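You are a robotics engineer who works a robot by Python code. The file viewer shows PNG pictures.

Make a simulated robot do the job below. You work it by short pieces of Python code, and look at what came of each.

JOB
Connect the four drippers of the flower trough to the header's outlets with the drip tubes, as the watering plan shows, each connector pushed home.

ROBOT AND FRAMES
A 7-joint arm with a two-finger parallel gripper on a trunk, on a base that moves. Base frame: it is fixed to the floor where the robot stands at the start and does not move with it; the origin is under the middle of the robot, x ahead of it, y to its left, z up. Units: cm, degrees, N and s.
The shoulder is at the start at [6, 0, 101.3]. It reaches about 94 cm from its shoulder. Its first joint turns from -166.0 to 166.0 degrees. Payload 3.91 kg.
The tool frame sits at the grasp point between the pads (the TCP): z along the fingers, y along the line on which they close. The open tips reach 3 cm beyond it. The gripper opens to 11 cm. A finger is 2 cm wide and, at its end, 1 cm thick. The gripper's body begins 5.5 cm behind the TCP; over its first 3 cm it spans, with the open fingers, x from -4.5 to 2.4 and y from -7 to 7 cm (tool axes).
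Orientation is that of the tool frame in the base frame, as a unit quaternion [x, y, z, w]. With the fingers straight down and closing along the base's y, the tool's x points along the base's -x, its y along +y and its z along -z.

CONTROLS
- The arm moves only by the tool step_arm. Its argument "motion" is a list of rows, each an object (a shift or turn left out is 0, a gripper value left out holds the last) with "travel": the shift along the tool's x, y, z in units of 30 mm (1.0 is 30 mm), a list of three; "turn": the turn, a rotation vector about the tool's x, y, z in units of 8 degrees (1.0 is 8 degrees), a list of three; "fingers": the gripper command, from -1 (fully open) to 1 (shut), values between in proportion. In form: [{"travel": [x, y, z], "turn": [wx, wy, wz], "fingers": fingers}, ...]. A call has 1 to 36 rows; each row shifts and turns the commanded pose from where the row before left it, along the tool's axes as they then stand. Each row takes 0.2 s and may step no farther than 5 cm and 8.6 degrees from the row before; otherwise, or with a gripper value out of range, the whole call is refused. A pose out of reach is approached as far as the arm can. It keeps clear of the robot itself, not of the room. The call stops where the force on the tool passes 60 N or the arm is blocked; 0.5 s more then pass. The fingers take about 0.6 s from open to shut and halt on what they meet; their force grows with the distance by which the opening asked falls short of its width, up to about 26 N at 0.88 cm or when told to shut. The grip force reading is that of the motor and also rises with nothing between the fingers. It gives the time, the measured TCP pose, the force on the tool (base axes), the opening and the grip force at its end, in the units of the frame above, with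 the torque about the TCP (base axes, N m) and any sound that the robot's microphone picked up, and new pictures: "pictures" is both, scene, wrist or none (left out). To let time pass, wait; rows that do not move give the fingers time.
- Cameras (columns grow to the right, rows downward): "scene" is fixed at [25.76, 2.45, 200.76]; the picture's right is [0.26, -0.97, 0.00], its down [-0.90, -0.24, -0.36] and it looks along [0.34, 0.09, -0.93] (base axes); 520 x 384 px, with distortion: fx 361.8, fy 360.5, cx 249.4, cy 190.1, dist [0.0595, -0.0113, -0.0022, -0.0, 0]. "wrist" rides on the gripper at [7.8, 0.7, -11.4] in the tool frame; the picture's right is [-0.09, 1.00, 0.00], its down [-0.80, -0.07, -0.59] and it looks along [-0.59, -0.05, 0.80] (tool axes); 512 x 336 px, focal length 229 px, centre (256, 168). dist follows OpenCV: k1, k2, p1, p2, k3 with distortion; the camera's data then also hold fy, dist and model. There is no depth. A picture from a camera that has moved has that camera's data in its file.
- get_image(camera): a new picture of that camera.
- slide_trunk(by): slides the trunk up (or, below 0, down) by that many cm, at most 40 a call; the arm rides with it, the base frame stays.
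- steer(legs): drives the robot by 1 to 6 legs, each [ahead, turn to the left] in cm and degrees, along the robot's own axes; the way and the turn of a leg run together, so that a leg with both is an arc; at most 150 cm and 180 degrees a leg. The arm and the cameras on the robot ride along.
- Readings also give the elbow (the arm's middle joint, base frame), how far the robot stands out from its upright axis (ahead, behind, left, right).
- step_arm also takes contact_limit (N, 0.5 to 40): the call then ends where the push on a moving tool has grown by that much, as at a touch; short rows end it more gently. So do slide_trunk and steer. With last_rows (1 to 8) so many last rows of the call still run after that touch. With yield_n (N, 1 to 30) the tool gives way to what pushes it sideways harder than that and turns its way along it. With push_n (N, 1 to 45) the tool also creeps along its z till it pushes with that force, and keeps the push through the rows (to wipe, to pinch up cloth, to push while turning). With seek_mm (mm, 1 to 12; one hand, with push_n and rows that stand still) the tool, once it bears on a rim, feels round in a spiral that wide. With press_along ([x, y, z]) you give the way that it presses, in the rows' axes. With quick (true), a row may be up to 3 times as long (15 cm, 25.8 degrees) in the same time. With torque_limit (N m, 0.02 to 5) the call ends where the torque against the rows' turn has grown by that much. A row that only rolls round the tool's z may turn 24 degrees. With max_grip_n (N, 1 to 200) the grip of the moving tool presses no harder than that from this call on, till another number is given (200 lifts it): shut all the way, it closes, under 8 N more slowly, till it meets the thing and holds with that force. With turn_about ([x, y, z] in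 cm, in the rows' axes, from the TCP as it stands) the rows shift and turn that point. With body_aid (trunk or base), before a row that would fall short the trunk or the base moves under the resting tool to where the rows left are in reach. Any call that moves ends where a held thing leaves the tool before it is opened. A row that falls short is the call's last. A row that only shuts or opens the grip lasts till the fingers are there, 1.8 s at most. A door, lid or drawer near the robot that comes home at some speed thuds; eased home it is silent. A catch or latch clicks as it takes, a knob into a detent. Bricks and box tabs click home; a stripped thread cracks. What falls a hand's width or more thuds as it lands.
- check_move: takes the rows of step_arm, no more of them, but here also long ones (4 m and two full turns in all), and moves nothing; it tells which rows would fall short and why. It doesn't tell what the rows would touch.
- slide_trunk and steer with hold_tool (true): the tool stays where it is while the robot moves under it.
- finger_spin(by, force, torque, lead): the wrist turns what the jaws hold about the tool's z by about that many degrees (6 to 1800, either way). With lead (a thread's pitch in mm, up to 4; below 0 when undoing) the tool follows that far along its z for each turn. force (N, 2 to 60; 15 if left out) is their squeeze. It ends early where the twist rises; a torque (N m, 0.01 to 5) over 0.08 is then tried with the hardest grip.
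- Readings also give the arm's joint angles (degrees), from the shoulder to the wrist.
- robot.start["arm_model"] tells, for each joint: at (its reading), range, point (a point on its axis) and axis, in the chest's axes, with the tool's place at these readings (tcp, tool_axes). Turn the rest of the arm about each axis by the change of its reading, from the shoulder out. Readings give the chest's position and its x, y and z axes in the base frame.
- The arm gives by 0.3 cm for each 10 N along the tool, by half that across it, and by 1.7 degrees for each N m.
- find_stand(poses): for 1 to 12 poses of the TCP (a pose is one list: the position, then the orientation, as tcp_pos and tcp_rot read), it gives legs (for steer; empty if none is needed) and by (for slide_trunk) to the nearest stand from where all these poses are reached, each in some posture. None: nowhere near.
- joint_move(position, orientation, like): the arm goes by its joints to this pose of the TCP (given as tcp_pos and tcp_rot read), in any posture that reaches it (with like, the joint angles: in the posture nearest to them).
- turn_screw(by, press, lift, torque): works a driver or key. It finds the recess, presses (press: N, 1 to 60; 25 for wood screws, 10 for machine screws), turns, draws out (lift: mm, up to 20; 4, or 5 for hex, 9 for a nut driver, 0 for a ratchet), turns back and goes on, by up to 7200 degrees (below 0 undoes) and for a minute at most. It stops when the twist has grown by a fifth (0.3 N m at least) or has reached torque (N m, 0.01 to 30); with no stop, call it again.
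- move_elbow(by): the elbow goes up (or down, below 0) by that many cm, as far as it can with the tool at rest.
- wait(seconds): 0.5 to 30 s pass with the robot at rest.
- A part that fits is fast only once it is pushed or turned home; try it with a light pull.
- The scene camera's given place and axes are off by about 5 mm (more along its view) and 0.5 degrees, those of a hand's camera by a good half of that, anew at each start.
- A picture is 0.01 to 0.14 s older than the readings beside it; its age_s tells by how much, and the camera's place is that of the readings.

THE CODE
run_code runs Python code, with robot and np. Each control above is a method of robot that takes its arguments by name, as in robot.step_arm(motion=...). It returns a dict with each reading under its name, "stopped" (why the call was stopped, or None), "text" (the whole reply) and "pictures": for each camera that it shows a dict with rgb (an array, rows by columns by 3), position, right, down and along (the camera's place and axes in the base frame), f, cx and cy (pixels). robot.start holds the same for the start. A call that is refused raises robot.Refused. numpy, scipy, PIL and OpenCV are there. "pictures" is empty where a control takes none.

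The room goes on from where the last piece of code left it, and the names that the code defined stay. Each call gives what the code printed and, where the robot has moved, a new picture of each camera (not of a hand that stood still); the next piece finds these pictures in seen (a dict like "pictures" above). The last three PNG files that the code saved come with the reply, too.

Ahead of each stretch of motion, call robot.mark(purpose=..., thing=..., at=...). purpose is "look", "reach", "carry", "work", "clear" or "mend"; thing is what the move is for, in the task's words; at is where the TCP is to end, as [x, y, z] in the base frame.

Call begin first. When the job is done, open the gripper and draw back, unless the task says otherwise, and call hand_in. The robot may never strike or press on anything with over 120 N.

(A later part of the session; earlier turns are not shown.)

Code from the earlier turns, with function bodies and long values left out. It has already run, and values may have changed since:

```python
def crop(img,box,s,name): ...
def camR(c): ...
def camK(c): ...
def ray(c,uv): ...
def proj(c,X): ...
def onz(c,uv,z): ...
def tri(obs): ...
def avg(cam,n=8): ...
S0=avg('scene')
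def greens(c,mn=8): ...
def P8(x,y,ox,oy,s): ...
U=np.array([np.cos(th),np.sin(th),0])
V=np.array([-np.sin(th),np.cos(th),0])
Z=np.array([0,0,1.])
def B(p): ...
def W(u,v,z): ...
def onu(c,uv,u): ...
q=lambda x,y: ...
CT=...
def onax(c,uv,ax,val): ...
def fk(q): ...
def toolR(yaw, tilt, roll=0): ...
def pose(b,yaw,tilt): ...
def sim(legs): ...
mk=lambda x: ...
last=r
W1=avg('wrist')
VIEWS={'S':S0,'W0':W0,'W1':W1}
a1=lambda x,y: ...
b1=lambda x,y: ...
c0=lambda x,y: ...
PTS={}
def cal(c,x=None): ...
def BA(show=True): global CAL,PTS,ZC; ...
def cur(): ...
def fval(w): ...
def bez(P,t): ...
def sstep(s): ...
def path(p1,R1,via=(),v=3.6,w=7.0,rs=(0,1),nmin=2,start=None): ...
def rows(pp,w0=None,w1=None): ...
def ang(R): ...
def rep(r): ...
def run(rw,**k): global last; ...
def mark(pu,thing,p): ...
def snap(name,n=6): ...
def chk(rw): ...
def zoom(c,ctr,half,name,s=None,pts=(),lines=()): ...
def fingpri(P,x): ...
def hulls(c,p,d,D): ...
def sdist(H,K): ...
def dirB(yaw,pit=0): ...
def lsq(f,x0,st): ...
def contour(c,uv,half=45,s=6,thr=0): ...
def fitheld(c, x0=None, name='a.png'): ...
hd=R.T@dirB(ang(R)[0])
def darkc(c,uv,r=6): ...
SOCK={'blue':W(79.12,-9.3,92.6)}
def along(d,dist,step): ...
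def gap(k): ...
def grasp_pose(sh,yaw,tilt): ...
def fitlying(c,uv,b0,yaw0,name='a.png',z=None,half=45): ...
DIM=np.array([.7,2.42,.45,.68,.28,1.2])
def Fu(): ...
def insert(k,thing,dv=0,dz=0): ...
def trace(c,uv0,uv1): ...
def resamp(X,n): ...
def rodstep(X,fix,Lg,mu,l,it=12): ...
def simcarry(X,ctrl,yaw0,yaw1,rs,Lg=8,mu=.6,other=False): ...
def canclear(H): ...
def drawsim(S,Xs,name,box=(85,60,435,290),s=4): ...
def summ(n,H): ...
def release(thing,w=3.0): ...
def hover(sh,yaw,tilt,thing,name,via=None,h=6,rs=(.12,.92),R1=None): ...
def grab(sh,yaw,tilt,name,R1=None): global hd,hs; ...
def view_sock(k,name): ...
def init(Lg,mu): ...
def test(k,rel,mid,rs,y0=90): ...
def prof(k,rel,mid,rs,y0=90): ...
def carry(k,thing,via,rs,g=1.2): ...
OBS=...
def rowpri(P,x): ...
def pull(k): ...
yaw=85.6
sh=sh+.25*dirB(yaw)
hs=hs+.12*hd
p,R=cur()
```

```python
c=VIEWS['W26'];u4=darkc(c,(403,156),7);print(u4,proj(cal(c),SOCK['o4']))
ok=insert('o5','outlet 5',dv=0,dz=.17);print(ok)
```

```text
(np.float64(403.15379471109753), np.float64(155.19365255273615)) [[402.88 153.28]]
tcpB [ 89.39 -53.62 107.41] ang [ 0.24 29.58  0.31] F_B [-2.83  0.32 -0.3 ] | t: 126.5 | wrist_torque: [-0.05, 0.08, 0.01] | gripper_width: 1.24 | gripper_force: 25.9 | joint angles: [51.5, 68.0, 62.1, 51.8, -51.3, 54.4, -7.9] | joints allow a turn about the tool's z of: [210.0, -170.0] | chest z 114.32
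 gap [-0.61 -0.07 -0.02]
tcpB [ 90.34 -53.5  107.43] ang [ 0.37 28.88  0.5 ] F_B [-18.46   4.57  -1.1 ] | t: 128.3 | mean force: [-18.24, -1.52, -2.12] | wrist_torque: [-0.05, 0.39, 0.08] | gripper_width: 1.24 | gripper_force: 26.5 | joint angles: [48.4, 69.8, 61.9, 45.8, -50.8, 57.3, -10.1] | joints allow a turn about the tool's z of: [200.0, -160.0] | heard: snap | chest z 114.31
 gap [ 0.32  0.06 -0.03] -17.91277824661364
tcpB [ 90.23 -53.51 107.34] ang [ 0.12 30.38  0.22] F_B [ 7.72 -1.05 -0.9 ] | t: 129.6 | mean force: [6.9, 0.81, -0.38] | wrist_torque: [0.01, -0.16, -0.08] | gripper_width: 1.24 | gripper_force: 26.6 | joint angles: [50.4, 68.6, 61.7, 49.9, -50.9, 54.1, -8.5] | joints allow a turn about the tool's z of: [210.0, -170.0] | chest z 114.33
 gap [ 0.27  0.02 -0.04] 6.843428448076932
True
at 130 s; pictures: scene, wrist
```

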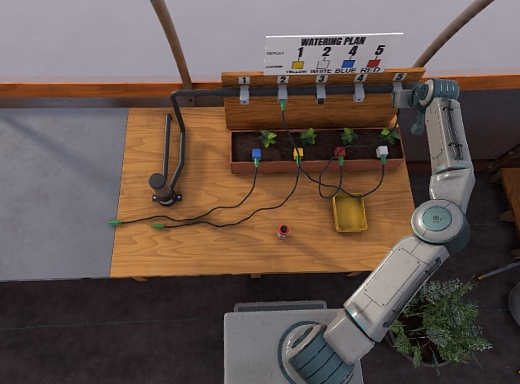

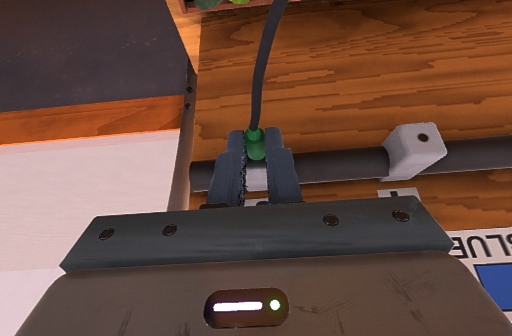

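```python
c=snap('W27',3);OBS+=[('o4','W26',u4,.8),('o5','W26',(258.35,166.9),.8),('o4','W27',darkc(c,(423,138),8),1.)];BA(['o1','o2','o4','o5'])
S=avg('scene',6);crop(S['rgb'],(225,70,425,250),6,'a.png');crop(S['rgb'],(90,150,310,250),6,'b.png')
for g in greens(S,12): print(g[0],B(onz(cal(S),g[0],80.76)))
```

```text
rms 0.5171311584291257 cal [ 0.34 -0.13 -0.54  0.44  0.13 -0.6  -0.02 -0.17  0.05  0.16  0.34  0.23] sd [0.41 0.46 0.16 0.21 0.19 0.09 0.04 0.13 0.08 0.09 0.06 0.09 0.13] ZC 80.84062420195824
o1 [ 92.8   -5.47 105.11] [0.1  0.09 0.14]
o2 [ 92.84 -17.48 105.12] [0.09 0.07 0.13]
o4 [ 92.93 -41.47 105.14] [0.09 0.06 0.13]
o5 [ 92.97 -53.48 105.15] [0.11 0.07 0.13]
[282.6 104.3] [108.29 -20.63  80.76]
[382.7 158.6] [ 83.91 -56.19  80.76]
[340.7 160.3] [ 83.53 -40.79  80.76]
[256.2 161.9] [83.42 -9.65 80.76]
[113.6 222.2] [61.15 39.74 80.76]
[158.2 226. ] [59.51 24.54 80.76]
at 130 s; pictures: a.png, b.png
```

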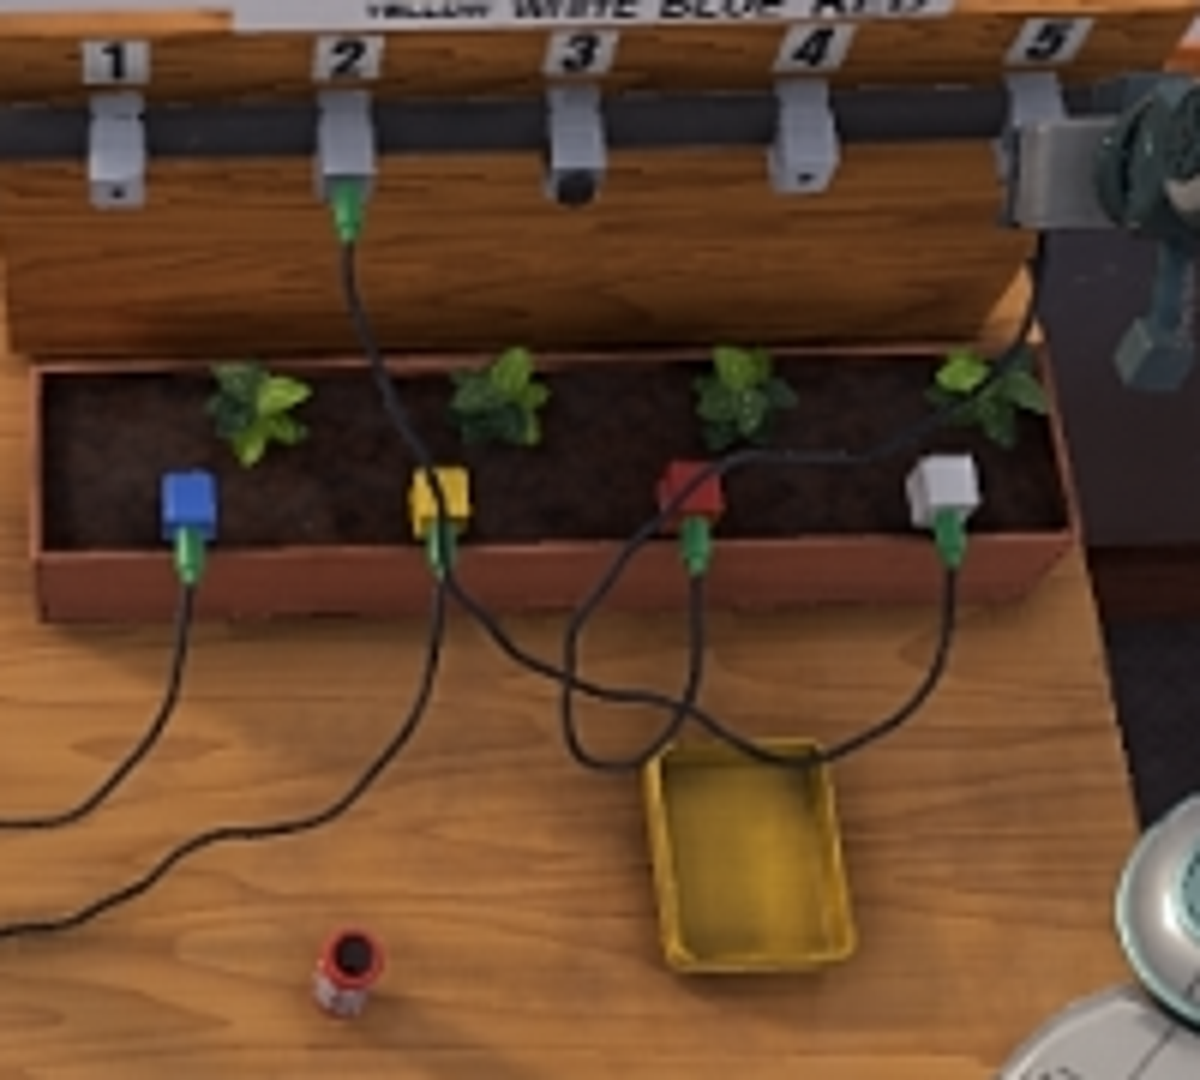

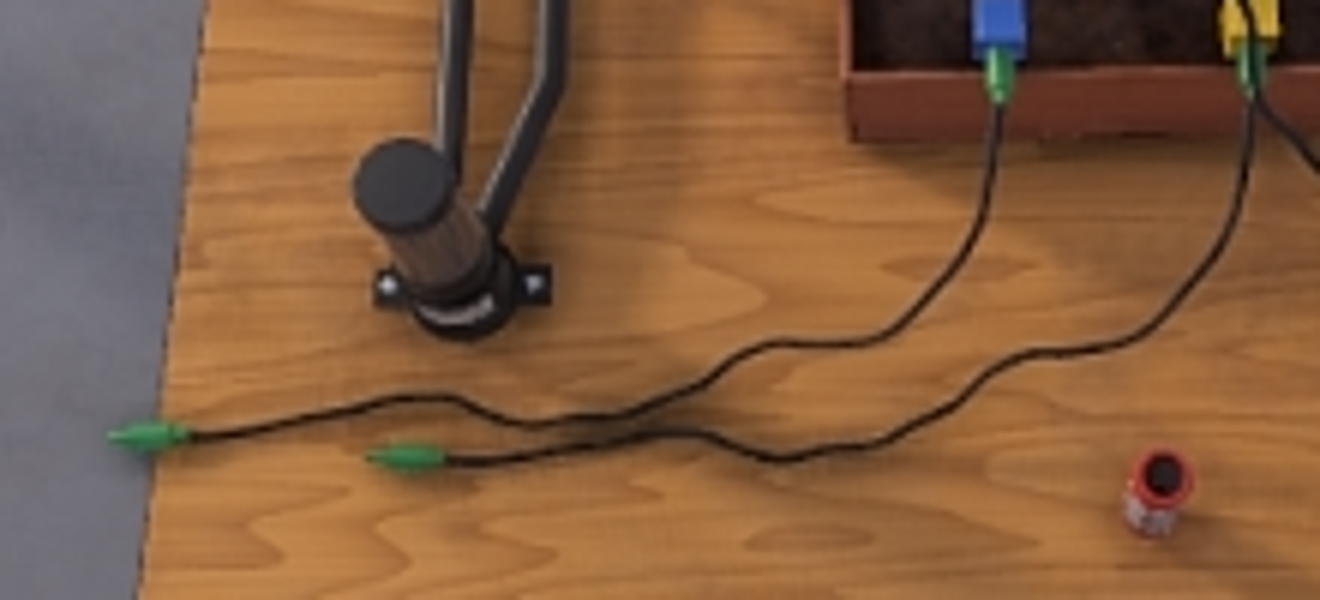

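```python
pc,e=tri([(cal(S0),(183.5,163)),(cal(VIEWS['W5']),(433,170)),(cal(W1),b1(278,810))]);print('pipe corner',B(pc),e)
PIPE=np.vstack([np.linspace(W(71,20,85),pc,15),np.linspace(pc,onz(cal(S0),(175,94),105),15),np.linspace(onz(cal(S0),(175,94),105),W(96.5,0,105),10)])
HP=np.array([[x,y,z] for x in(-4.5,-1,2.4) for y in(-6.2,-3,0,3,6.2) for z in(-5.5,-8.5)]+[[x,y,z] for x in(-5,0,4) for y in(-5.5,0,5.5) for z in(-12,-16,-20,-25)]+[[x,y,z] for x in(6,10.5) for y in(-1.5,3) for z in(-10,-14)]+[[0,y,z] for y in(-3,3) for z in(3,0,-3)])
def clear(pp):
    a=b=c_=99
    for p,R in pp:
        Q=p+HP@R.T;Qb=np.c_[Q@U,Q@V,Q[:,2]]
        a=min(a,np.hypot(np.clip(np.hypot(Qb[:,0]-69.6,Qb[:,1]-22.2)-2.7,0,None),np.clip(Qb[:,2]-97.8,0,None)).min())
        c_=min(c_,np.hypot(np.clip(np.hypot(Qb[:,0]-55.7,Qb[:,1]+17.45)-1.6,0,None),np.clip(Qb[:,2]-88.7,0,None)).min())
        b=min(b,np.linalg.norm(Q[:,None]-PIPE,axis=2).min()-.8)
    return dict(pump=round(a,1),pipe=round(b,1),can=round(c_,1))
sh=W(61.15,39.74,80.76)+1.3*dirB(89);pg,R1=grasp_pose(sh,89,20);p,R=cur();p1=pg-6*R1[:,2]
via=[W(58,-20,116),W(54,25,104)]
pp=path(p1,R1,via=[p-9*R[:,2]-2*U]+via+[p1-9*R1[:,2]],rs=(.12,.85));cl=clear(pp+[(pg,R1)]);print(cl,[B(a[0]).round(1) for a in pp[:5]])
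assert cl['pump']>3
release('connector in outlet 5')
sh,yaw=hover(sh,89,20,'loose connector of the blue dripper tube','W28',h=6,via=via,rs=(.12,.85))
```

```text
pipe corner [83.15 14.82 86.18] [array([ 3.8, -6.2]), array([ 45.3, -40. ]), array([-7. ,  8.9])]
{'pump': np.float64(3.9), 'pipe': np.float64(10.0), 'can': np.float64(21.1)} [array([ 90.2, -53.5, 107.3]), array([ 89.7, -53.5, 107.9]), array([ 88.2, -52.7, 109.1]), array([ 85.6, -50.6, 110.4]), array([ 83.3, -48. , 111.2])]
tcpB [ 90.02 -53.56 107.51] ang [ 0.02 29.81  0.34] F_B [-1.42 -0.2  -0.9 ] | t: 130.3 | wrist_torque: [0.02, 0.02, -0.01] | gripper_width: 2.97 | gripper_force: 0.0 | joint angles: [50.0, 68.6, 61.6, 49.3, -50.8, 54.9, -8.6] | joints allow a turn about the tool's z of: [210.0, -170.0] | chest z 114.35
32
every row is in reach
tcpB [61.26 36.42 88.55] ang [89.02 19.95 -0.19] F_B [-0.2   0.37  1.1 ] | t: 137.1 | wrist_torque: [0.01, 0.02, 0.02] | gripper_width: 2.97 | gripper_force: 0.1 | joint angles: [-23.4, 79.8, 59.8, 64.0, -62.9, 48.8, -9.7] | joints allow a turn about the tool's z of: [240.0, -160.0] | chest z 114.39
err [ 0.16 -0.08 -0.29]
lying [60.84 40.63 94.4 ] 0.7655008144754171
a.png origin 222 79 scale 12
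at 137 s; pictures: scene, wrist, a.png
```

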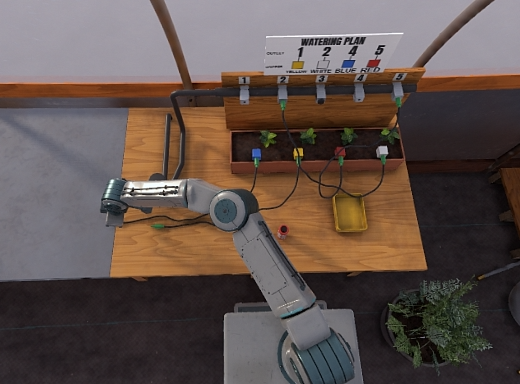

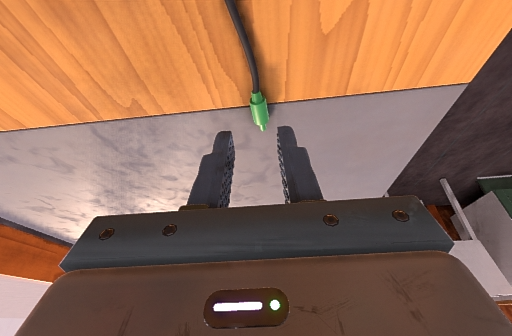

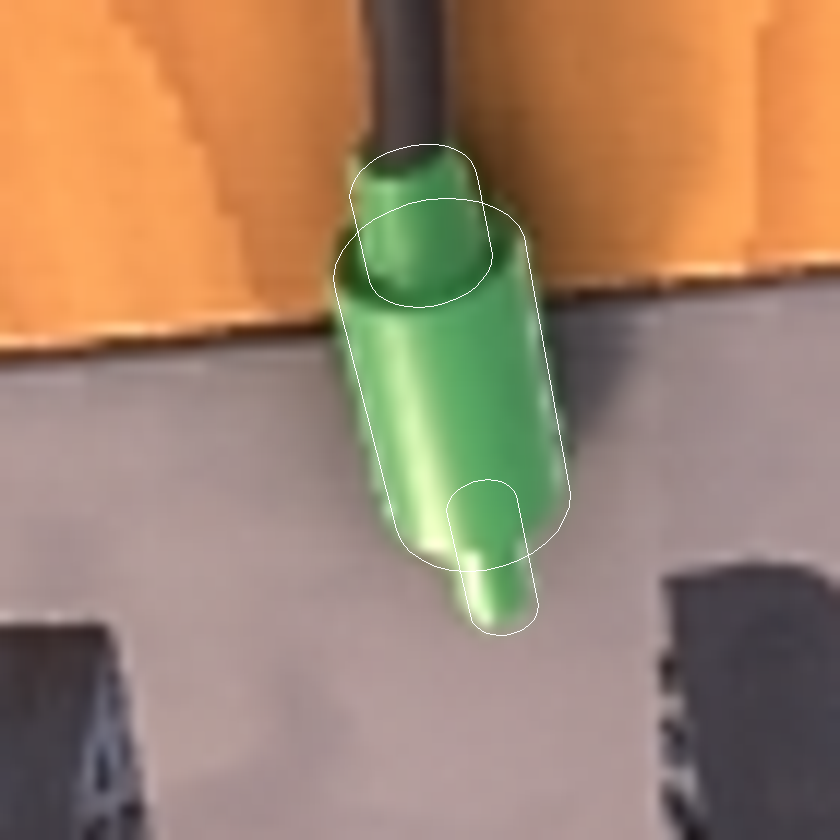

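```python
pc1,e1_=tri([(cal(S0),(182,165)),(cal(W1),b1(278,810))]);pc2,e2_=tri([(cal(S0),(183.5,131)),(cal(VIEWS['W5']),(433,170))]);print(B(pc1),e1_,B(pc2),e2_)
pc3=onz(cal(S0),(174,94),105);print(B(pc3))
PIPE=np.vstack([np.linspace(W(71,20,85),pc1,10),np.linspace(pc1,pc2,15),np.linspace(pc2,pc3,15),np.linspace(pc3,W(96.5,0,105),10)])
el=np.array(last['elbow']);p,R=cur();wr=p-20.5*R[:,2];print('elbow',B(el),'wrist',B(wr))
L=np.array([B(a) for a in np.linspace(el,wr,30)])-[0,-2,5.5]
d=np.hypot(np.clip(np.hypot(L[:,0]-69.6,L[:,1]-22.2)-2.7,0,None),np.clip(L[:,2]-97.8,0,None)).min();print('forearm axis to pump',d)
assert d>8
yaw=93.6
grab(sh,yaw,20,'W29')
for rel,mid,rs in (((-3,-8,36),[(72,5,118),(78,-41.5,112),(78,-41.5,105.3)],(.5,.95)),((-2,-8,36),[(76,8,122),(84,-25,118),(80,-41.5,105.3)],(.3,.85)),((-2,-8,36),[(76,8,122),(84,-25,118),(80,-41.5,105.3)],(.5,.95)),((-2,-8,40),[(74,10,126),(82,-25,126),(80,-41.5,106)],(.3,.85))):
    print(rel,mid,rs);prof('D',rel,mid,rs,93)
```

```text
[80.38 16.83 85.37] [array([-0.4, -0.1]), array([-0.5, -0.1])] [94.79 17.06 84.09] [array([-0.1,  0.1]), array([-0.4,  0.3])]
[ 95.84  16.57 105.  ]
elbow [ 52.34  -2.72 119.03] wrist [ 61.07  29.43 107.82]
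forearm axis to pump 10.160015831497496
tcpB [61.   38.23 83.14] ang [93.38 20.   -0.05] F_B [-0.22 -0.04  0.3 ] | t: 138.9 | wrist_torque: [0.04, -0.03, 0.0] | gripper_width: 2.97 | gripper_force: 0.1 | joint angles: [-27.1, 87.2, 60.7, 55.0, -63.0, 48.9, -18.7] | joints allow a turn about the tool's z of: [240.0, -150.0] | chest z 114.24
err [ 0.    0.08 -0.06]
tcpB [60.94 38.13 83.31] ang [93.38 20.   -0.05] F_B [0.66 0.12 0.  ] | t: 139.9 | wrist_torque: [-0.02, -0.01, 0.01] | gripper_width: 1.27 | gripper_force: 25.9 | joint angles: [-27.0, 87.1, 60.6, 55.2, -63.0, 48.9, -18.6] | joints allow a turn about the tool's z of: [240.0, -150.0] | chest z 114.26
hs [-1.47  0.    3.25] [-0.94 -0.    0.34]
a.png origin 222 113 scale 12
(-3, -8, 36) [(72, 5, 118), (78, -41.5, 112), (78, -41.5, 105.3)] (0.5, 0.95)
   14 [15.7, 15.5, 15.4, 15.1, 14.7, 14.3, 13.9, 13.5, 13.0, 12.5, 12.0, 11.5, 10.9, 10.2, 9.3, 8.1, 6.3, 3.7, 2.0, 1.1, 0.9, 1.0, 1.5, 2.2, 2.7, 3.0, 3.4, 3.7, 4.0, 4.3, 4.6, 5.1, 5.6, 6.3, 7.1, 8.1] 54.4 zmax 112
   19 [15.1, 14.5, 13.9, 13.4, 12.8, 12.2, 11.6, 10.9, 10.1, 9.4, 8.6, 7.7, 6.9, 6.2, 5.6, 5.2, 4.9, 4.5, 4.0, 3.5, 3.1, 2.8, 2.6, 2.5, 2.5, 2.5, 2.5, 2.7, 2.9, 3.2, 3.5, 3.9, 4.3, 4.8, 5.6, 6.6] 54.1 zmax 112
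(-2, -8, 36) [(76, 8, 122), (84, -25, 118), (80, -41.5, 105.3)] (0.3, 0.85)
   14 [15.7, 15.5, 15.5, 15.2, 14.8, 14.5, 14.2, 13.8, 13.5, 13.2, 12.9, 12.4, 11.9, 11.3, 10.8, 10.2, 9.6, 8.8, 7.9, 6.8, 5.7, 4.6, 3.7, 2.9, 2.4, 2.3, 2.3, 2.5, 2.9, 3.5, 4.0, 4.8, 5.5, 6.2, 6.9, 7.8, 8.3] 54.4 zmax 115
   19 [15.1, 14.5, 14.0, 13.5, 13.0, 12.5, 12.0, 11.5, 10.9, 10.4, 9.8, 9.3, 8.9, 8.5, 8.2, 7.9, 7.5, 7.2, 6.9, 6.7, 6.4, 6.1, 5.9, 5.6, 5.4, 5.2, 5.0, 4.9, 4.7, 4.5, 4.4, 4.4, 4.5, 4.9, 5.5, 6.4] 54.1 zmax 115
(-2, -8, 36) [(76, 8, 122), (84, -25, 118), (80, -41.5, 105.3)] (0.5, 0.95)
   14 [15.7, 15.5, 15.5, 15.2, 14.8, 14.5, 14.2, 13.8, 13.5, 13.2, 12.9, 12.5, 12.1, 11.7, 11.1, 10.2, 8.8, 6.9, 5.4, 4.5, 4.0, 3.8, 3.8, 3.8, 3.9, 4.2, 4.4, 4.7, 4.9, 5.2, 5.4, 5.7, 6.0, 6.4, 6.9, 7.8, 8.3] 54.4 zmax 115
   19 [15.1, 14.5, 14.0, 13.5, 13.0, 12.5, 12.0, 11.5, 10.9, 10.4, 9.8, 9.2, 8.7, 8.3, 8.0, 7.8, 7.7, 7.5, 7.1, 6.7, 6.3, 6.0, 5.7, 5.4, 5.2, 5.0, 4.9, 4.8, 4.7, 4.7, 4.7, 4.7, 4.8, 5.0, 5.5, 6.4] 54.1 zmax 115
(-2, -8, 40) [(74, 10, 126), (82, -25, 126), (80, -41.5, 106)] (0.3, 0.85)
   14 [15.7, 15.6, 15.6, 15.3, 15.0, 14.8, 14.5, 14.2, 14.0, 13.7, 13.4, 13.1, 12.6, 12.1, 11.6, 11.0, 10.4, 9.8, 9.1, 8.4, 7.7, 6.9, 6.2, 5.6, 5.0, 4.5, 4.1, 3.8, 3.6, 3.6, 3.7, 4.0, 4.5, 5.3, 6.0, 6.6, 7.3, 8.2] 54.4 zmax 120
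   19 [15.1, 14.6, 14.1, 13.7, 13.3, 12.9, 12.5, 12.1, 11.7, 11.2, 10.8, 10.4, 10.1, 9.9, 9.6, 9.4, 9.1, 8.9, 8.6, 8.4, 8.1, 7.9, 7.7, 7.4, 7.2, 7.0, 6.8, 6.5, 6.3, 6.1, 5.9, 5.6, 5.4, 5.3, 5.3, 5.5, 5.8, 6.6] 54.1 zmax 120
at 140 s; pictures: scene, wrist, a.png
```

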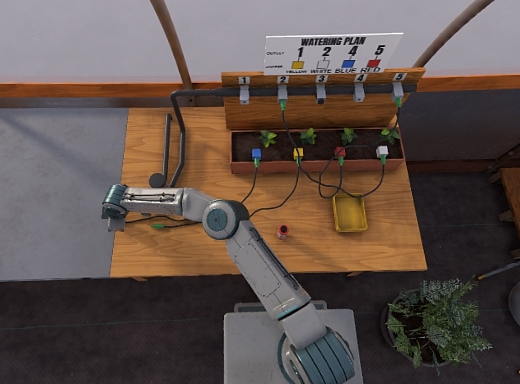

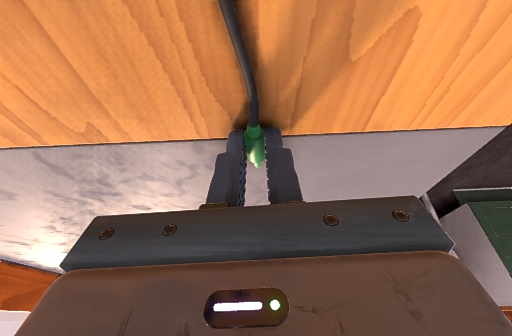

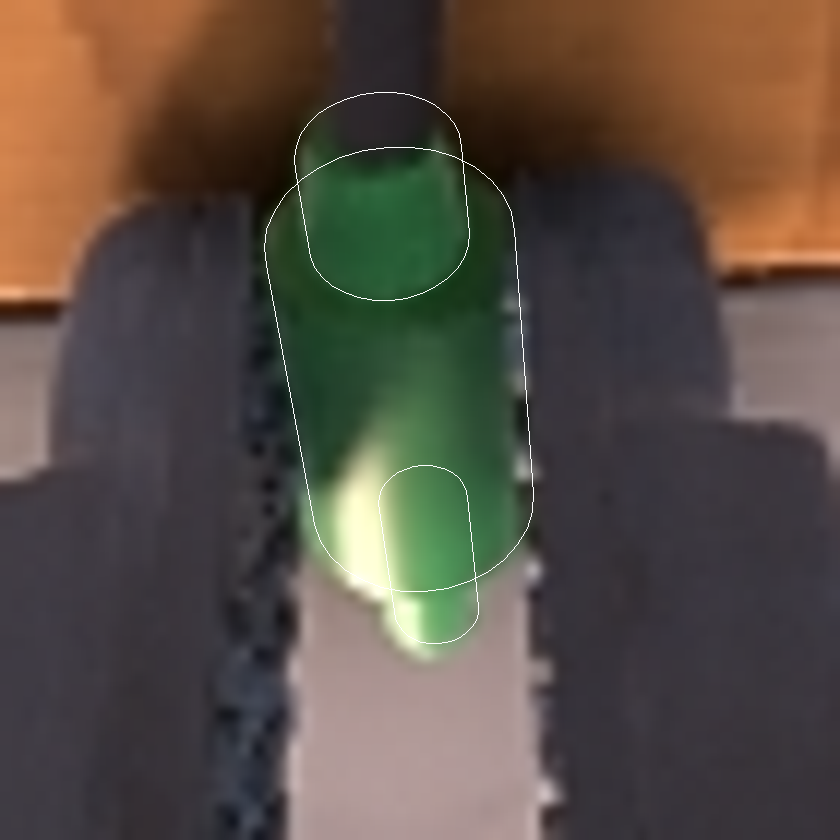

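```python
hs=np.array([-1.55,0,3.16])
cs=cal(S0)
def onv(c,uv,v_):
    o,d=ray(c,uv);return o+d*(v_-o@V)/(d@V)
for pts in ([(187,84),(172,40),(156,0)],[(417,68),(445,35),(487,0)]):
    b=onu(cs,pts[0],110);print([B(onv(cs,a,b@V)) for a in pts])
for rel,mid,rs in (((-2,-6,42),[(78,10,130),(86,-22,130),(81,-41.5,108)],(.4,.9)),((-2,-6,42),[(80,12,130),(88,-20,134),(82,-41.5,110)],(.3,.8)),((-2,-6,42),[(80,12,130),(88,-20,134),(82,-41.5,110)],(.5,.93))):
    print(rel,mid,rs);prof('D',rel,mid,rs,93)
```

```text
[array([110.  ,  15.15,  91.54]), array([105.08,  15.15, 117.81]), array([100.01,  15.15, 135.63])]
[array([110.  , -65.56,  98.1 ]), array([107.34, -65.56, 115.53]), array([101.23, -65.56, 132.77])]
(-2, -6, 42) [(78, 10, 130), (86, -22, 130), (81, -41.5, 108)] (0.4, 0.9)
   14 [15.8, 15.8, 15.7, 15.5, 15.2, 15.1, 14.9, 14.7, 14.5, 14.3, 14.0, 13.8, 13.6, 13.3, 12.9, 12.4, 11.8, 11.1, 10.5, 9.9, 9.3, 8.7, 8.3, 7.8, 7.4, 7.0, 6.7, 6.4, 6.1, 5.9, 5.8, 5.8, 5.8, 5.9, 6.0, 6.3, 6.8, 7.3, 7.9, 8.3] 54.4 zmax 123
   19 [15.2, 14.7, 14.3, 14.0, 13.6, 13.3, 13.0, 12.7, 12.4, 12.1, 11.8, 11.6, 11.3, 11.1, 11.0, 10.9, 10.7, 10.6, 10.4, 10.3, 10.1, 9.9, 9.7, 9.4, 9.2, 9.0, 8.7, 8.5, 8.2, 7.9, 7.6, 7.3, 7.0, 6.6, 6.3, 6.2, 6.1, 6.2, 6.4, 6.6] 54.1 zmax 123
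(-2, -6, 42) [(80, 12, 130), (88, -20, 134), (82, -41.5, 110)] (0.3, 0.8)
   14 [15.8, 15.8, 15.7, 15.5, 15.3, 15.1, 14.9, 14.8, 14.6, 14.4, 14.2, 14.0, 13.7, 13.4, 13.1, 12.8, 12.5, 12.1, 11.8, 11.4, 11.0, 10.6, 10.1, 9.7, 9.2, 8.7, 8.2, 7.7, 7.2, 6.8, 6.4, 6.1, 6.1, 6.1, 6.3, 6.6, 7.0, 7.4, 7.8, 8.2] 54.4 zmax 125
   19 [15.2, 14.8, 14.4, 14.0, 13.7, 13.4, 13.1, 12.9, 12.6, 12.4, 12.1, 11.9, 11.8, 11.7, 11.6, 11.6, 11.5, 11.4, 11.4, 11.3, 11.2, 11.1, 10.9, 10.8, 10.6, 10.4, 10.1, 9.9, 9.6, 9.3, 9.0, 8.6, 8.1, 7.6, 7.2, 6.9, 6.7, 6.5, 6.5, 6.6] 54.1 zmax 125
(-2, -6, 42) [(80, 12, 130), (88, -20, 134), (82, -41.5, 110)] (0.5, 0.93)
   14 [15.8, 15.8, 15.7, 15.5, 15.3, 15.1, 14.9, 14.8, 14.6, 14.4, 14.2, 14.1, 13.8, 13.6, 13.3, 13.0, 12.5, 11.8, 11.1, 10.5, 10.0, 9.6, 9.3, 9.0, 8.8, 8.5, 8.3, 8.1, 7.8, 7.6, 7.5, 7.3, 7.1, 7.0, 7.0, 7.0, 7.1, 7.4, 7.8, 8.2] 54.4 zmax 125
   19 [15.2, 14.8, 14.4, 14.0, 13.7, 13.4, 13.1, 12.9, 12.6, 12.4, 12.1, 11.9, 11.7, 11.6, 11.5, 11.5, 11.5, 11.5, 11.5, 11.4, 11.2, 11.1, 10.9, 10.7, 10.4, 10.2, 9.9, 9.7, 9.4, 9.1, 8.8, 8.5, 8.2, 7.8, 7.4, 7.0, 6.7, 6.5, 6.5, 6.6] 54.1 zmax 125
at 140 s; pictures: none, as the robot has not moved
```

```python
for n in ('o1','o4'): SOCK[n]=PTS[n].copy()+.08*U-.03*Z
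p,R=cur();via=[p+W(-3,-5,42),W(77,9,132.5),W(85,-22,132.5),W(80,-41.5,110)]
R1=toolR(0,20);cl=clear(path(SOCK['o4']-U*2.5-R1@hs,R1,via=via,rs=(.4,.9)));print(cl);assert cl['pump']>3
carry('o4','outlet 4',via,(.4,.9),g=1.3)
view_sock('o4','W30');print(B(np.array(last['elbow'])))
```

```text
{'pump': np.float64(3.8), 'pipe': np.float64(9.3), 'can': np.float64(36.0)}
35
every row is in reach
tcpB [ 88.32 -41.28 107.39] ang [ 0.15 19.99 -0.27] F_B [-0.7  -0.94  0.  ] | t: 147.4 | wrist_torque: [-0.01, -0.02, 0.0] | gripper_width: 1.27 | gripper_force: 26.2 | joint angles: [44.0, 60.6, 56.6, 62.7, -50.7, 58.7, 7.2] | joints allow a turn about the tool's z of: [210.0, -180.0] | chest z 114.29
a.png origin 222 125 scale 12
gap [-2.15  0.19 -0.16]
expected px on axis [[258.79 171.09]] dark (np.float64(256.39283769063184), np.float64(172.1571804647785))
[ 46.14 -42.29 131.3 ]
at 147 s; pictures: scene, wrist, a.png
```

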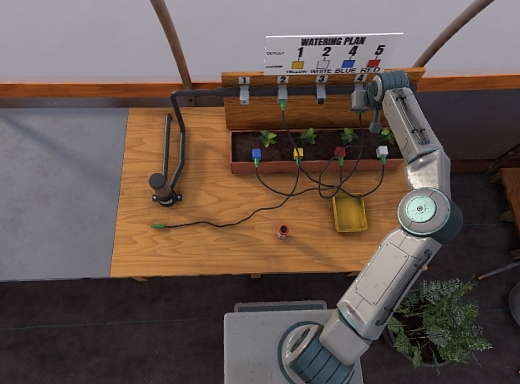

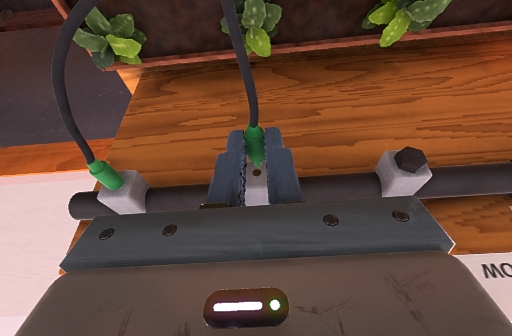

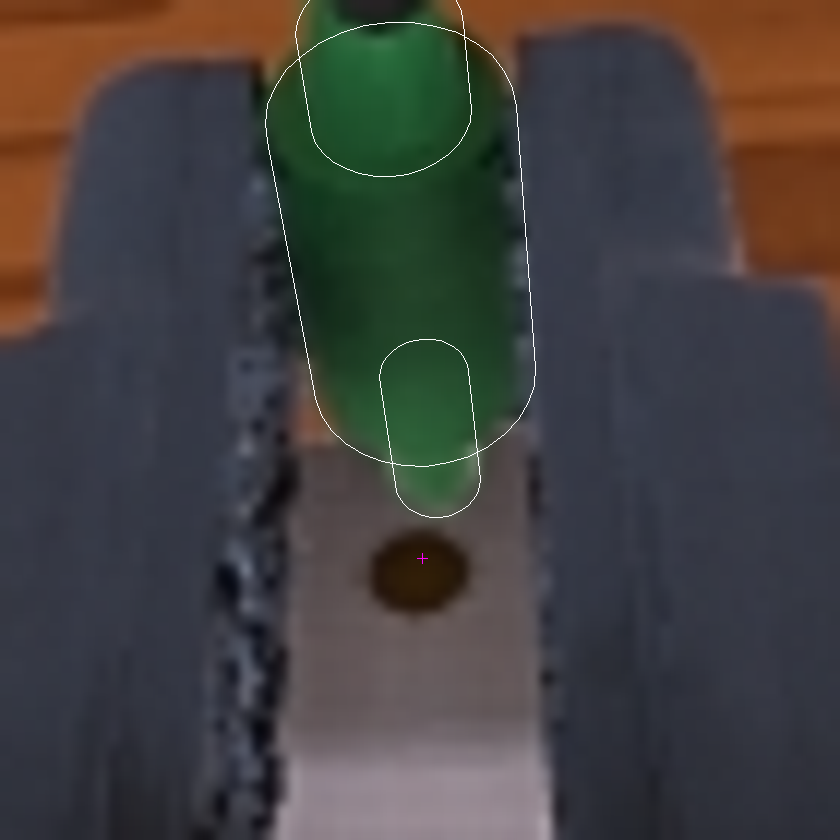

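```python
ok=insert('o4','outlet 4',dv=-.18,dz=.12);print(ok)
S=avg('scene',6);crop(S['rgb'],(135,70,425,250),5,'a.png')
for g in greens(S,12): print(g[0],B(onz(cal(S),g[0],80.76)))
# pump size
cw=cal(W1);print('pump top',B(PTS['ptop']),[B(onz(cw,b1(*a),PTS['ptop'][2])) for a in [(400,787),(528,778),(464,735),(466,833)]])
```

```text
tcpB [ 89.66 -41.44 107.58] ang [ 0.31 19.68 -0.02] F_B [-4.34  0.15 -1.8 ] | t: 148.8 | wrist_torque: [0.0, 0.16, 0.01] | gripper_width: 1.27 | gripper_force: 26.0 | joint angles: [41.6, 62.6, 56.4, 57.0, -50.2, 61.2, 4.7] | joints allow a turn about the tool's z of: [200.0, -180.0] | chest z 114.29
 gap [-0.82  0.05  0.02]
tcpB [ 90.67 -41.46 107.59] ang [ 0.31 18.53  0.15] F_B [-25.6    3.05  -2.1 ] | t: 150.5 | mean force: [-25.59, -4.86, -2.38] | wrist_torque: [-0.06, 0.55, 0.08] | gripper_width: 1.27 | gripper_force: 26.3 | joint angles: [38.3, 64.9, 55.8, 50.1, -49.6, 64.9, 2.3] | joints allow a turn about the tool's z of: [180.0, -180.0] | heard: snap | chest z 114.24
 gap [ 0.13  0.03 -0.02] -25.911020533895382
tcpB [ 90.58 -41.49 107.54] ang [ 0.3  20.24 -0.1 ] F_B [ 7.64 -2.38 -1.3 ] | t: 151.8 | mean force: [6.22, 0.62, -2.14] | wrist_torque: [0.02, -0.12, 0.0] | gripper_width: 1.27 | gripper_force: 25.4 | joint angles: [41.2, 63.8, 57.8, 55.3, -52.0, 61.5, 4.8] | joints allow a turn about the tool's z of: [200.0, -180.0] | chest z 114.33
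 gap [ 0.11 -0.01  0.  ] 6.137492473215181
True
[282.6 104.3] [108.29 -20.63  80.76]
[382.7 158.7] [ 83.87 -56.18  80.76]
[340.6 160.4] [ 83.49 -40.74  80.76]
[256.1 161.8] [83.46 -9.61 80.76]
[158. 226.] [59.51 24.6  80.76]
pump top [69.39 21.94 97.26] [array([69.3 , 19.54, 97.26]), array([69.22, 24.39, 97.26]), array([66.95, 21.71, 97.26]), array([71.86, 22.34, 97.26])]
at 152 s; pictures: scene, wrist, a.png
```

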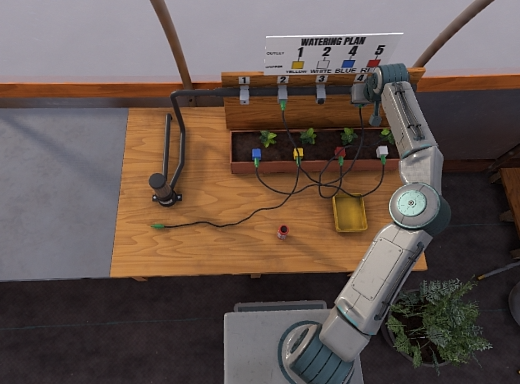

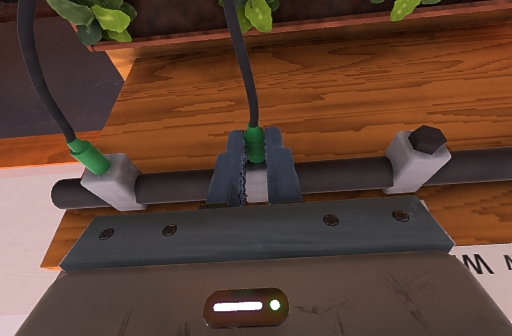

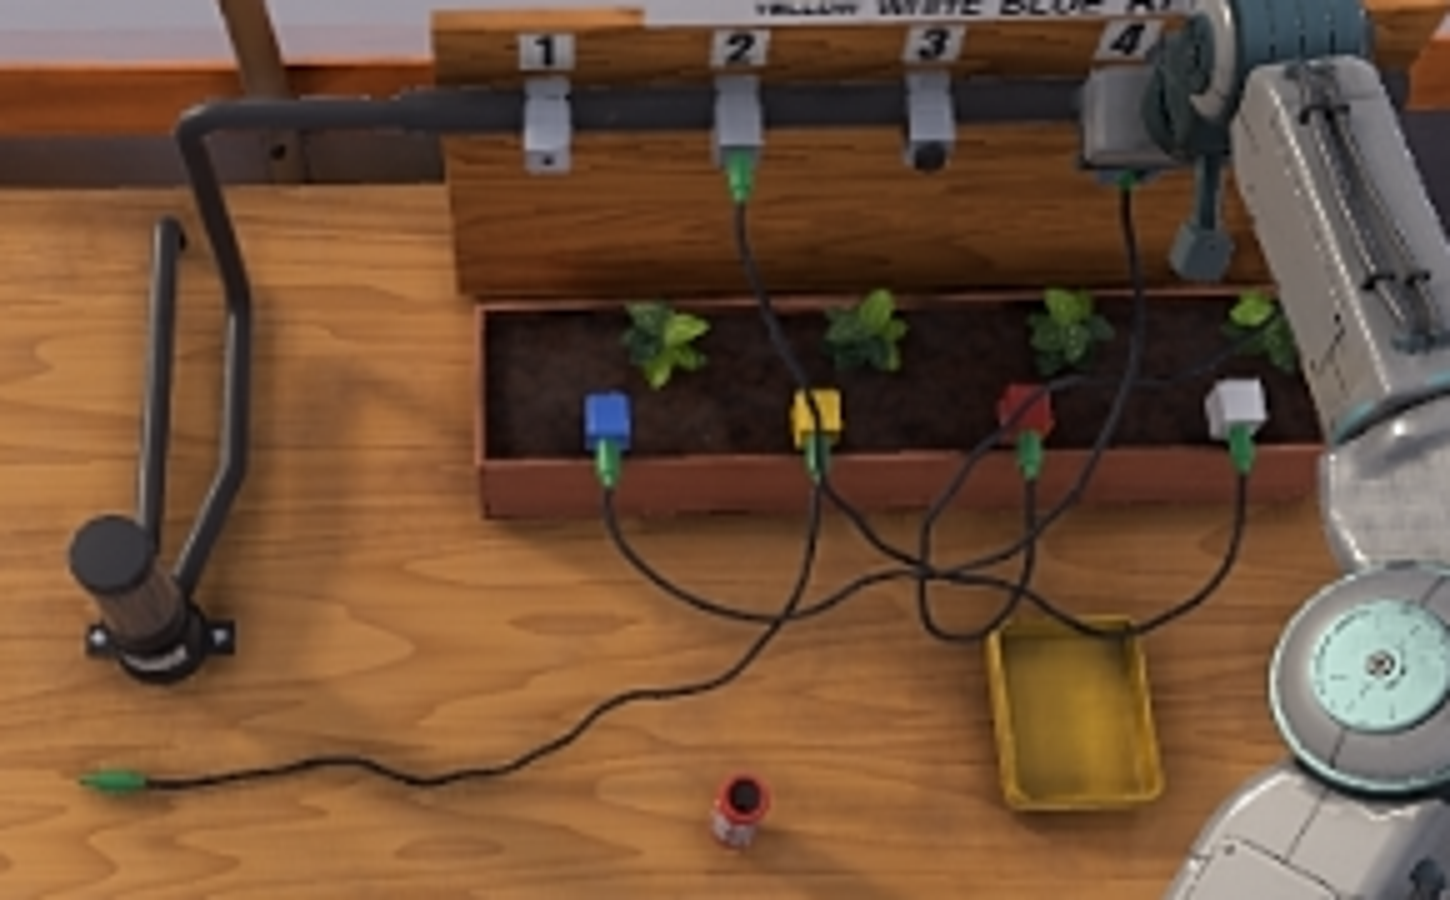

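```python
sh=W(59.4,24.5,80.76)+1.3*dirB(89);pg,R1=grasp_pose(sh,89,20);p,R=cur();p1=pg-6*R1[:,2]-1.0*U
via=[W(58,-18,114),W(52,12,102),p1-8*R1[:,2]-2*U]
release('connector in outlet 4');p,R=cur()
pp=path(p1,R1,via=[p-9*R[:,2]-2*U]+via,rs=(.12,.75));cl=clear(pp);print(cl,clear([(pg,R1)]))
assert cl['pump']>2
rw=rows(pp);print(len(rw));t=robot.check_move(motion=rw[:36])['text'];assert 'every row' in t
mark('reach','loose connector of the yellow dripper tube',pg);run(rw);print(B(cur()[0]-p1),'elbow',B(np.array(last['elbow'])))
c=snap('W31',4);uv=proj(cal(c),sh-1.2*dirB(89))[0];sh,yaw=fitlying(c,uv,B(sh),89)
a=np.linspace(0,2*np.pi,40)
zoom(c,(256,168),(256,168),'b.png',s=3,lines=[proj(cal(c),[W(69.6+2.45*np.cos(t_),22.1+2.45*np.sin(t_),z) for t_ in a]) for z in (81,86,91,97.3)])
```

```text
tcpB [ 90.42 -41.64 107.56] ang [ 0.25 19.74 -0.25] F_B [ 0.42 -0.33 -0.2 ] | t: 152.5 | wrist_torque: [0.0, 0.01, -0.02] | gripper_width: 2.97 | gripper_force: 0.1 | joint angles: [40.6, 64.1, 57.7, 54.2, -51.8, 62.5, 4.4] | joints allow a turn about the tool's z of: [200.0, -180.0] | chest z 114.51
{'pump': np.float64(2.4), 'pipe': np.float64(9.1), 'can': np.float64(19.2)} {'pump': np.float64(1.3), 'pipe': np.float64(5.3), 'can': np.float64(24.9)}
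26
tcpB [58.58 21.39 88.85] ang [88.89 20.13 -0.03] F_B [0.84 0.37 0.2 ] | t: 158.1 | wrist_torque: [0.01, 0.01, 0.02] | gripper_width: 2.97 | gripper_force: 0.0 | joint angles: [-2.9, 68.4, 57.5, 99.0, -70.9, 36.3, 2.1] | joints allow a turn about the tool's z of: [270.0, -170.0] | chest z 114.25
[0.24 0.12 0.01] elbow [ 55.26 -15.53 126.34]
lying [59.52 26.02 88.93] 0.5188128813808134
a.png origin 212 75 scale 12
b.png origin 0 0 scale 3
at 158 s; pictures: scene, wrist, a.png, b.png
```

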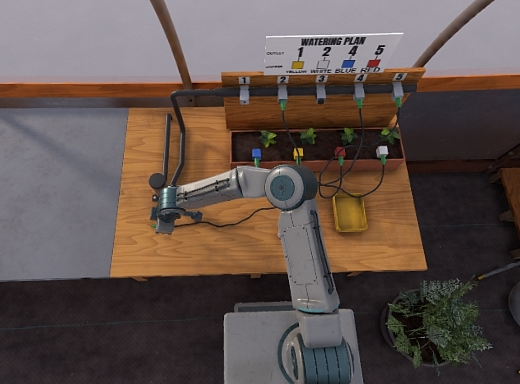

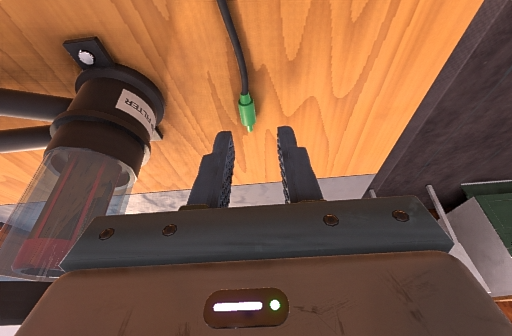

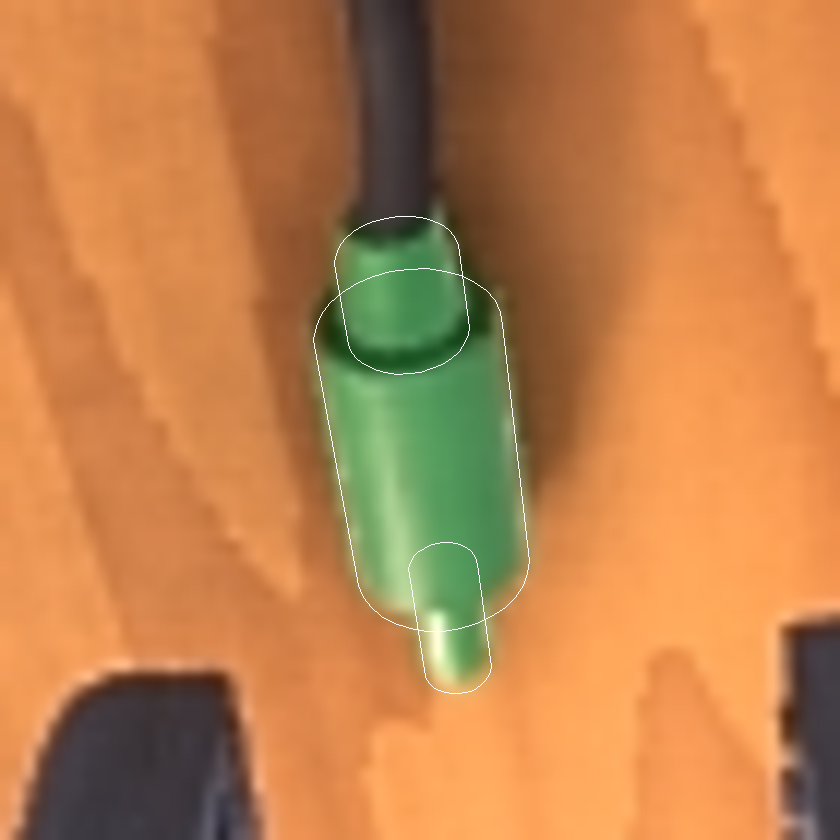

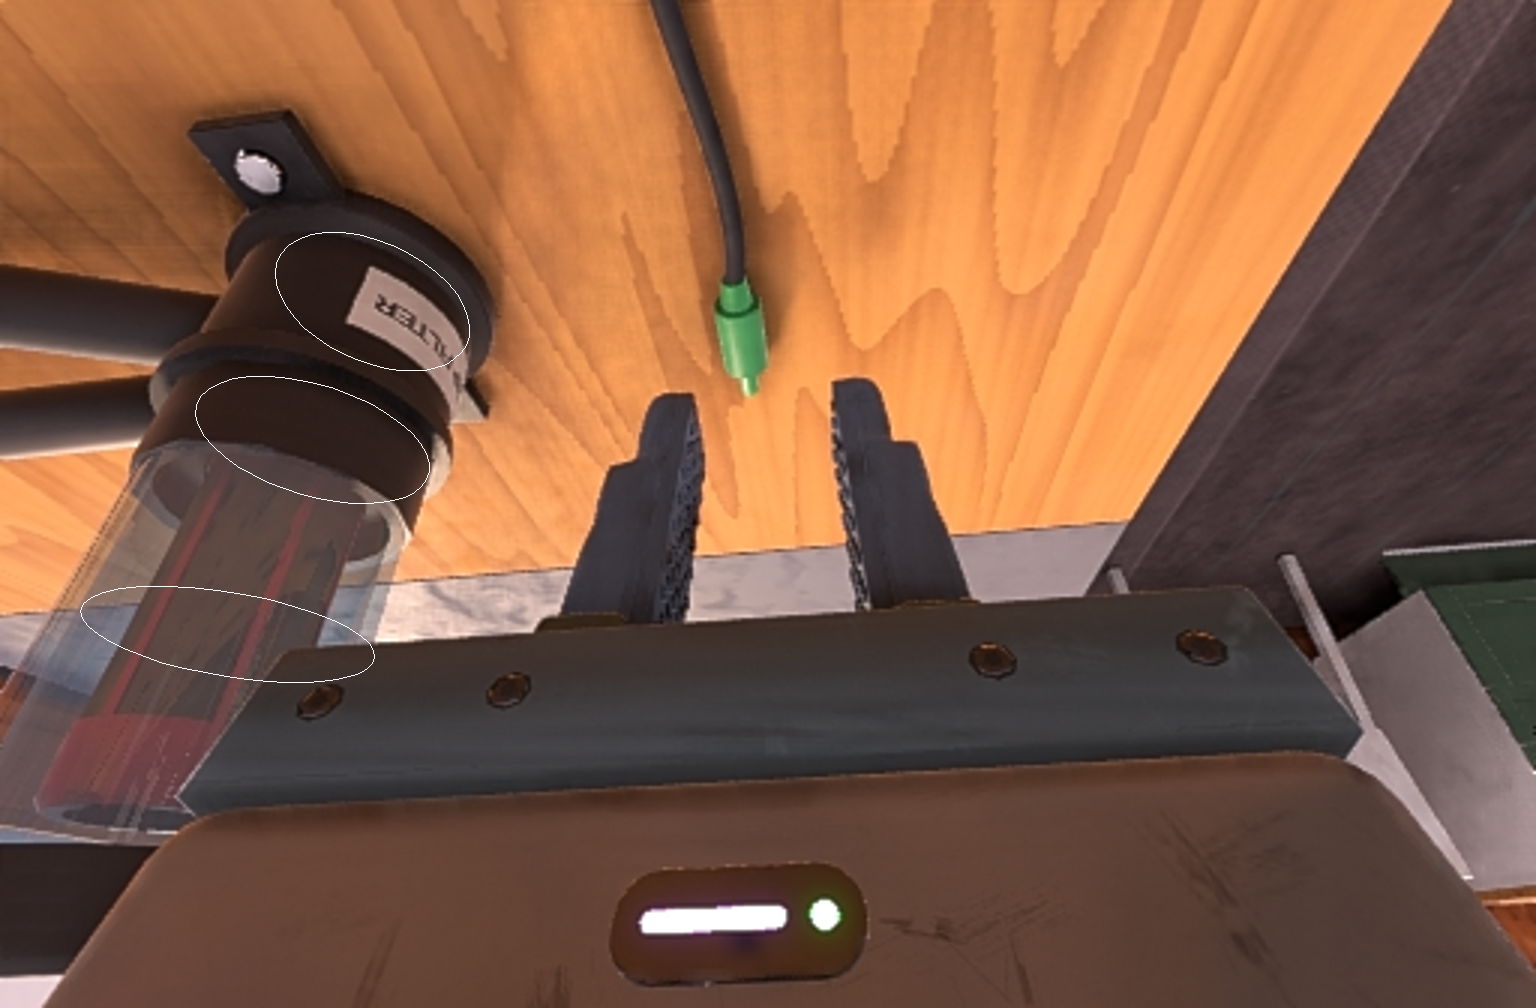

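```python
grab(sh,yaw,20,'W32')
for rel,mid,rs in (((-5,-4,36),[(72,10,122),(82,-5.5,110)],(.5,.95)),((-5,-4,42),[(76,10,130),(84,-4,118)],(.5,.95)),((-5,-4,36),[(76,14,116),(84,0,106)],(.6,.98))):
    print(rel,mid,rs);prof('C',rel,mid,rs,89)
```

```text
tcpB [59.57 23.73 83.23] ang [88.89 20.13 -0.03] F_B [ 0.74 -0.32 -0.1 ] | t: 159.6 | wrist_torque: [-0.01, 0.02, 0.02] | gripper_width: 2.97 | gripper_force: 0.1 | joint angles: [-7.6, 75.3, 53.8, 91.8, -74.0, 34.4, 1.8] | joints allow a turn about the tool's z of: [270.0, -170.0] | chest z 114.38
err [0.09 0.2  0.03]
tcpB [59.39 23.53 83.3 ] ang [88.86 20.11 -0.19] F_B [ 0.56 -0.58 -0.1 ] | t: 160.3 | wrist_torque: [0.01, 0.04, 0.01] | gripper_width: 1.27 | gripper_force: 25.8 | joint angles: [-7.4, 75.1, 53.7, 92.1, -74.0, 34.3, 1.8] | joints allow a turn about the tool's z of: [270.0, -170.0] | chest z 114.38
hs [-1.47  0.    3.24] [-0.94  0.    0.34]
a.png origin 222 113 scale 12
(-5, -4, 36) [(72, 10, 122), (82, -5.5, 110)] (0.5, 0.95)
   14 [7.8, 7.9, 7.6, 7.2, 6.8, 6.5, 6.3, 6.0, 5.7, 5.5, 5.2, 4.8, 4.2, 3.8, 3.5, 3.4, 3.4, 3.4, 3.7, 4.1, 4.8, 5.5, 6.2, 6.6] 54.4 zmax 114
   19 [6.4, 5.8, 5.1, 4.6, 4.1, 3.7, 3.5, 3.4, 3.5, 3.7, 4.1, 4.5, 5.0, 5.4, 5.6, 5.6, 5.4, 5.1, 4.7, 4.3, 4.0, 3.9, 3.9, 3.9] 54.5 zmax 114
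(-5, -4, 42) [(76, 10, 130), (84, -4, 118)] (0.5, 0.95)
   14 [7.8, 7.9, 7.7, 7.4, 7.1, 6.9, 6.7, 6.6, 6.4, 6.3, 6.3, 6.3, 6.4, 6.5, 6.5, 6.6, 6.6, 6.4, 6.1, 5.8, 5.5, 5.3, 5.4, 5.6, 6.1, 6.4, 6.6] 54.4 zmax 121
   19 [6.5, 5.8, 5.3, 4.9, 4.5, 4.2, 4.2, 4.3, 4.5, 5.0, 5.6, 6.2, 6.9, 7.5, 8.1, 8.5, 8.7, 8.7, 8.5, 8.1, 7.6, 7.0, 6.2, 5.4, 4.7, 3.9, 3.9] 54.5 zmax 121
(-5, -4, 36) [(76, 14, 116), (84, 0, 106)] (0.6, 0.98)
   14 [7.8, 7.9, 7.6, 7.3, 7.0, 6.7, 6.5, 6.3, 6.2, 6.1, 6.0, 5.9, 5.9, 5.5, 5.1, 4.9, 4.9, 5.0, 5.2, 5.6, 6.0, 6.5] 54.4 zmax 111
   19 [6.4, 5.8, 5.2, 4.7, 4.3, 3.9, 3.8, 3.7, 3.8, 3.9, 4.1, 4.4, 4.6, 4.8, 4.9, 4.7, 4.4, 4.1, 3.8, 3.7, 3.7, 3.9] 54.5 zmax 111
at 160 s; pictures: scene, wrist, a.png
```

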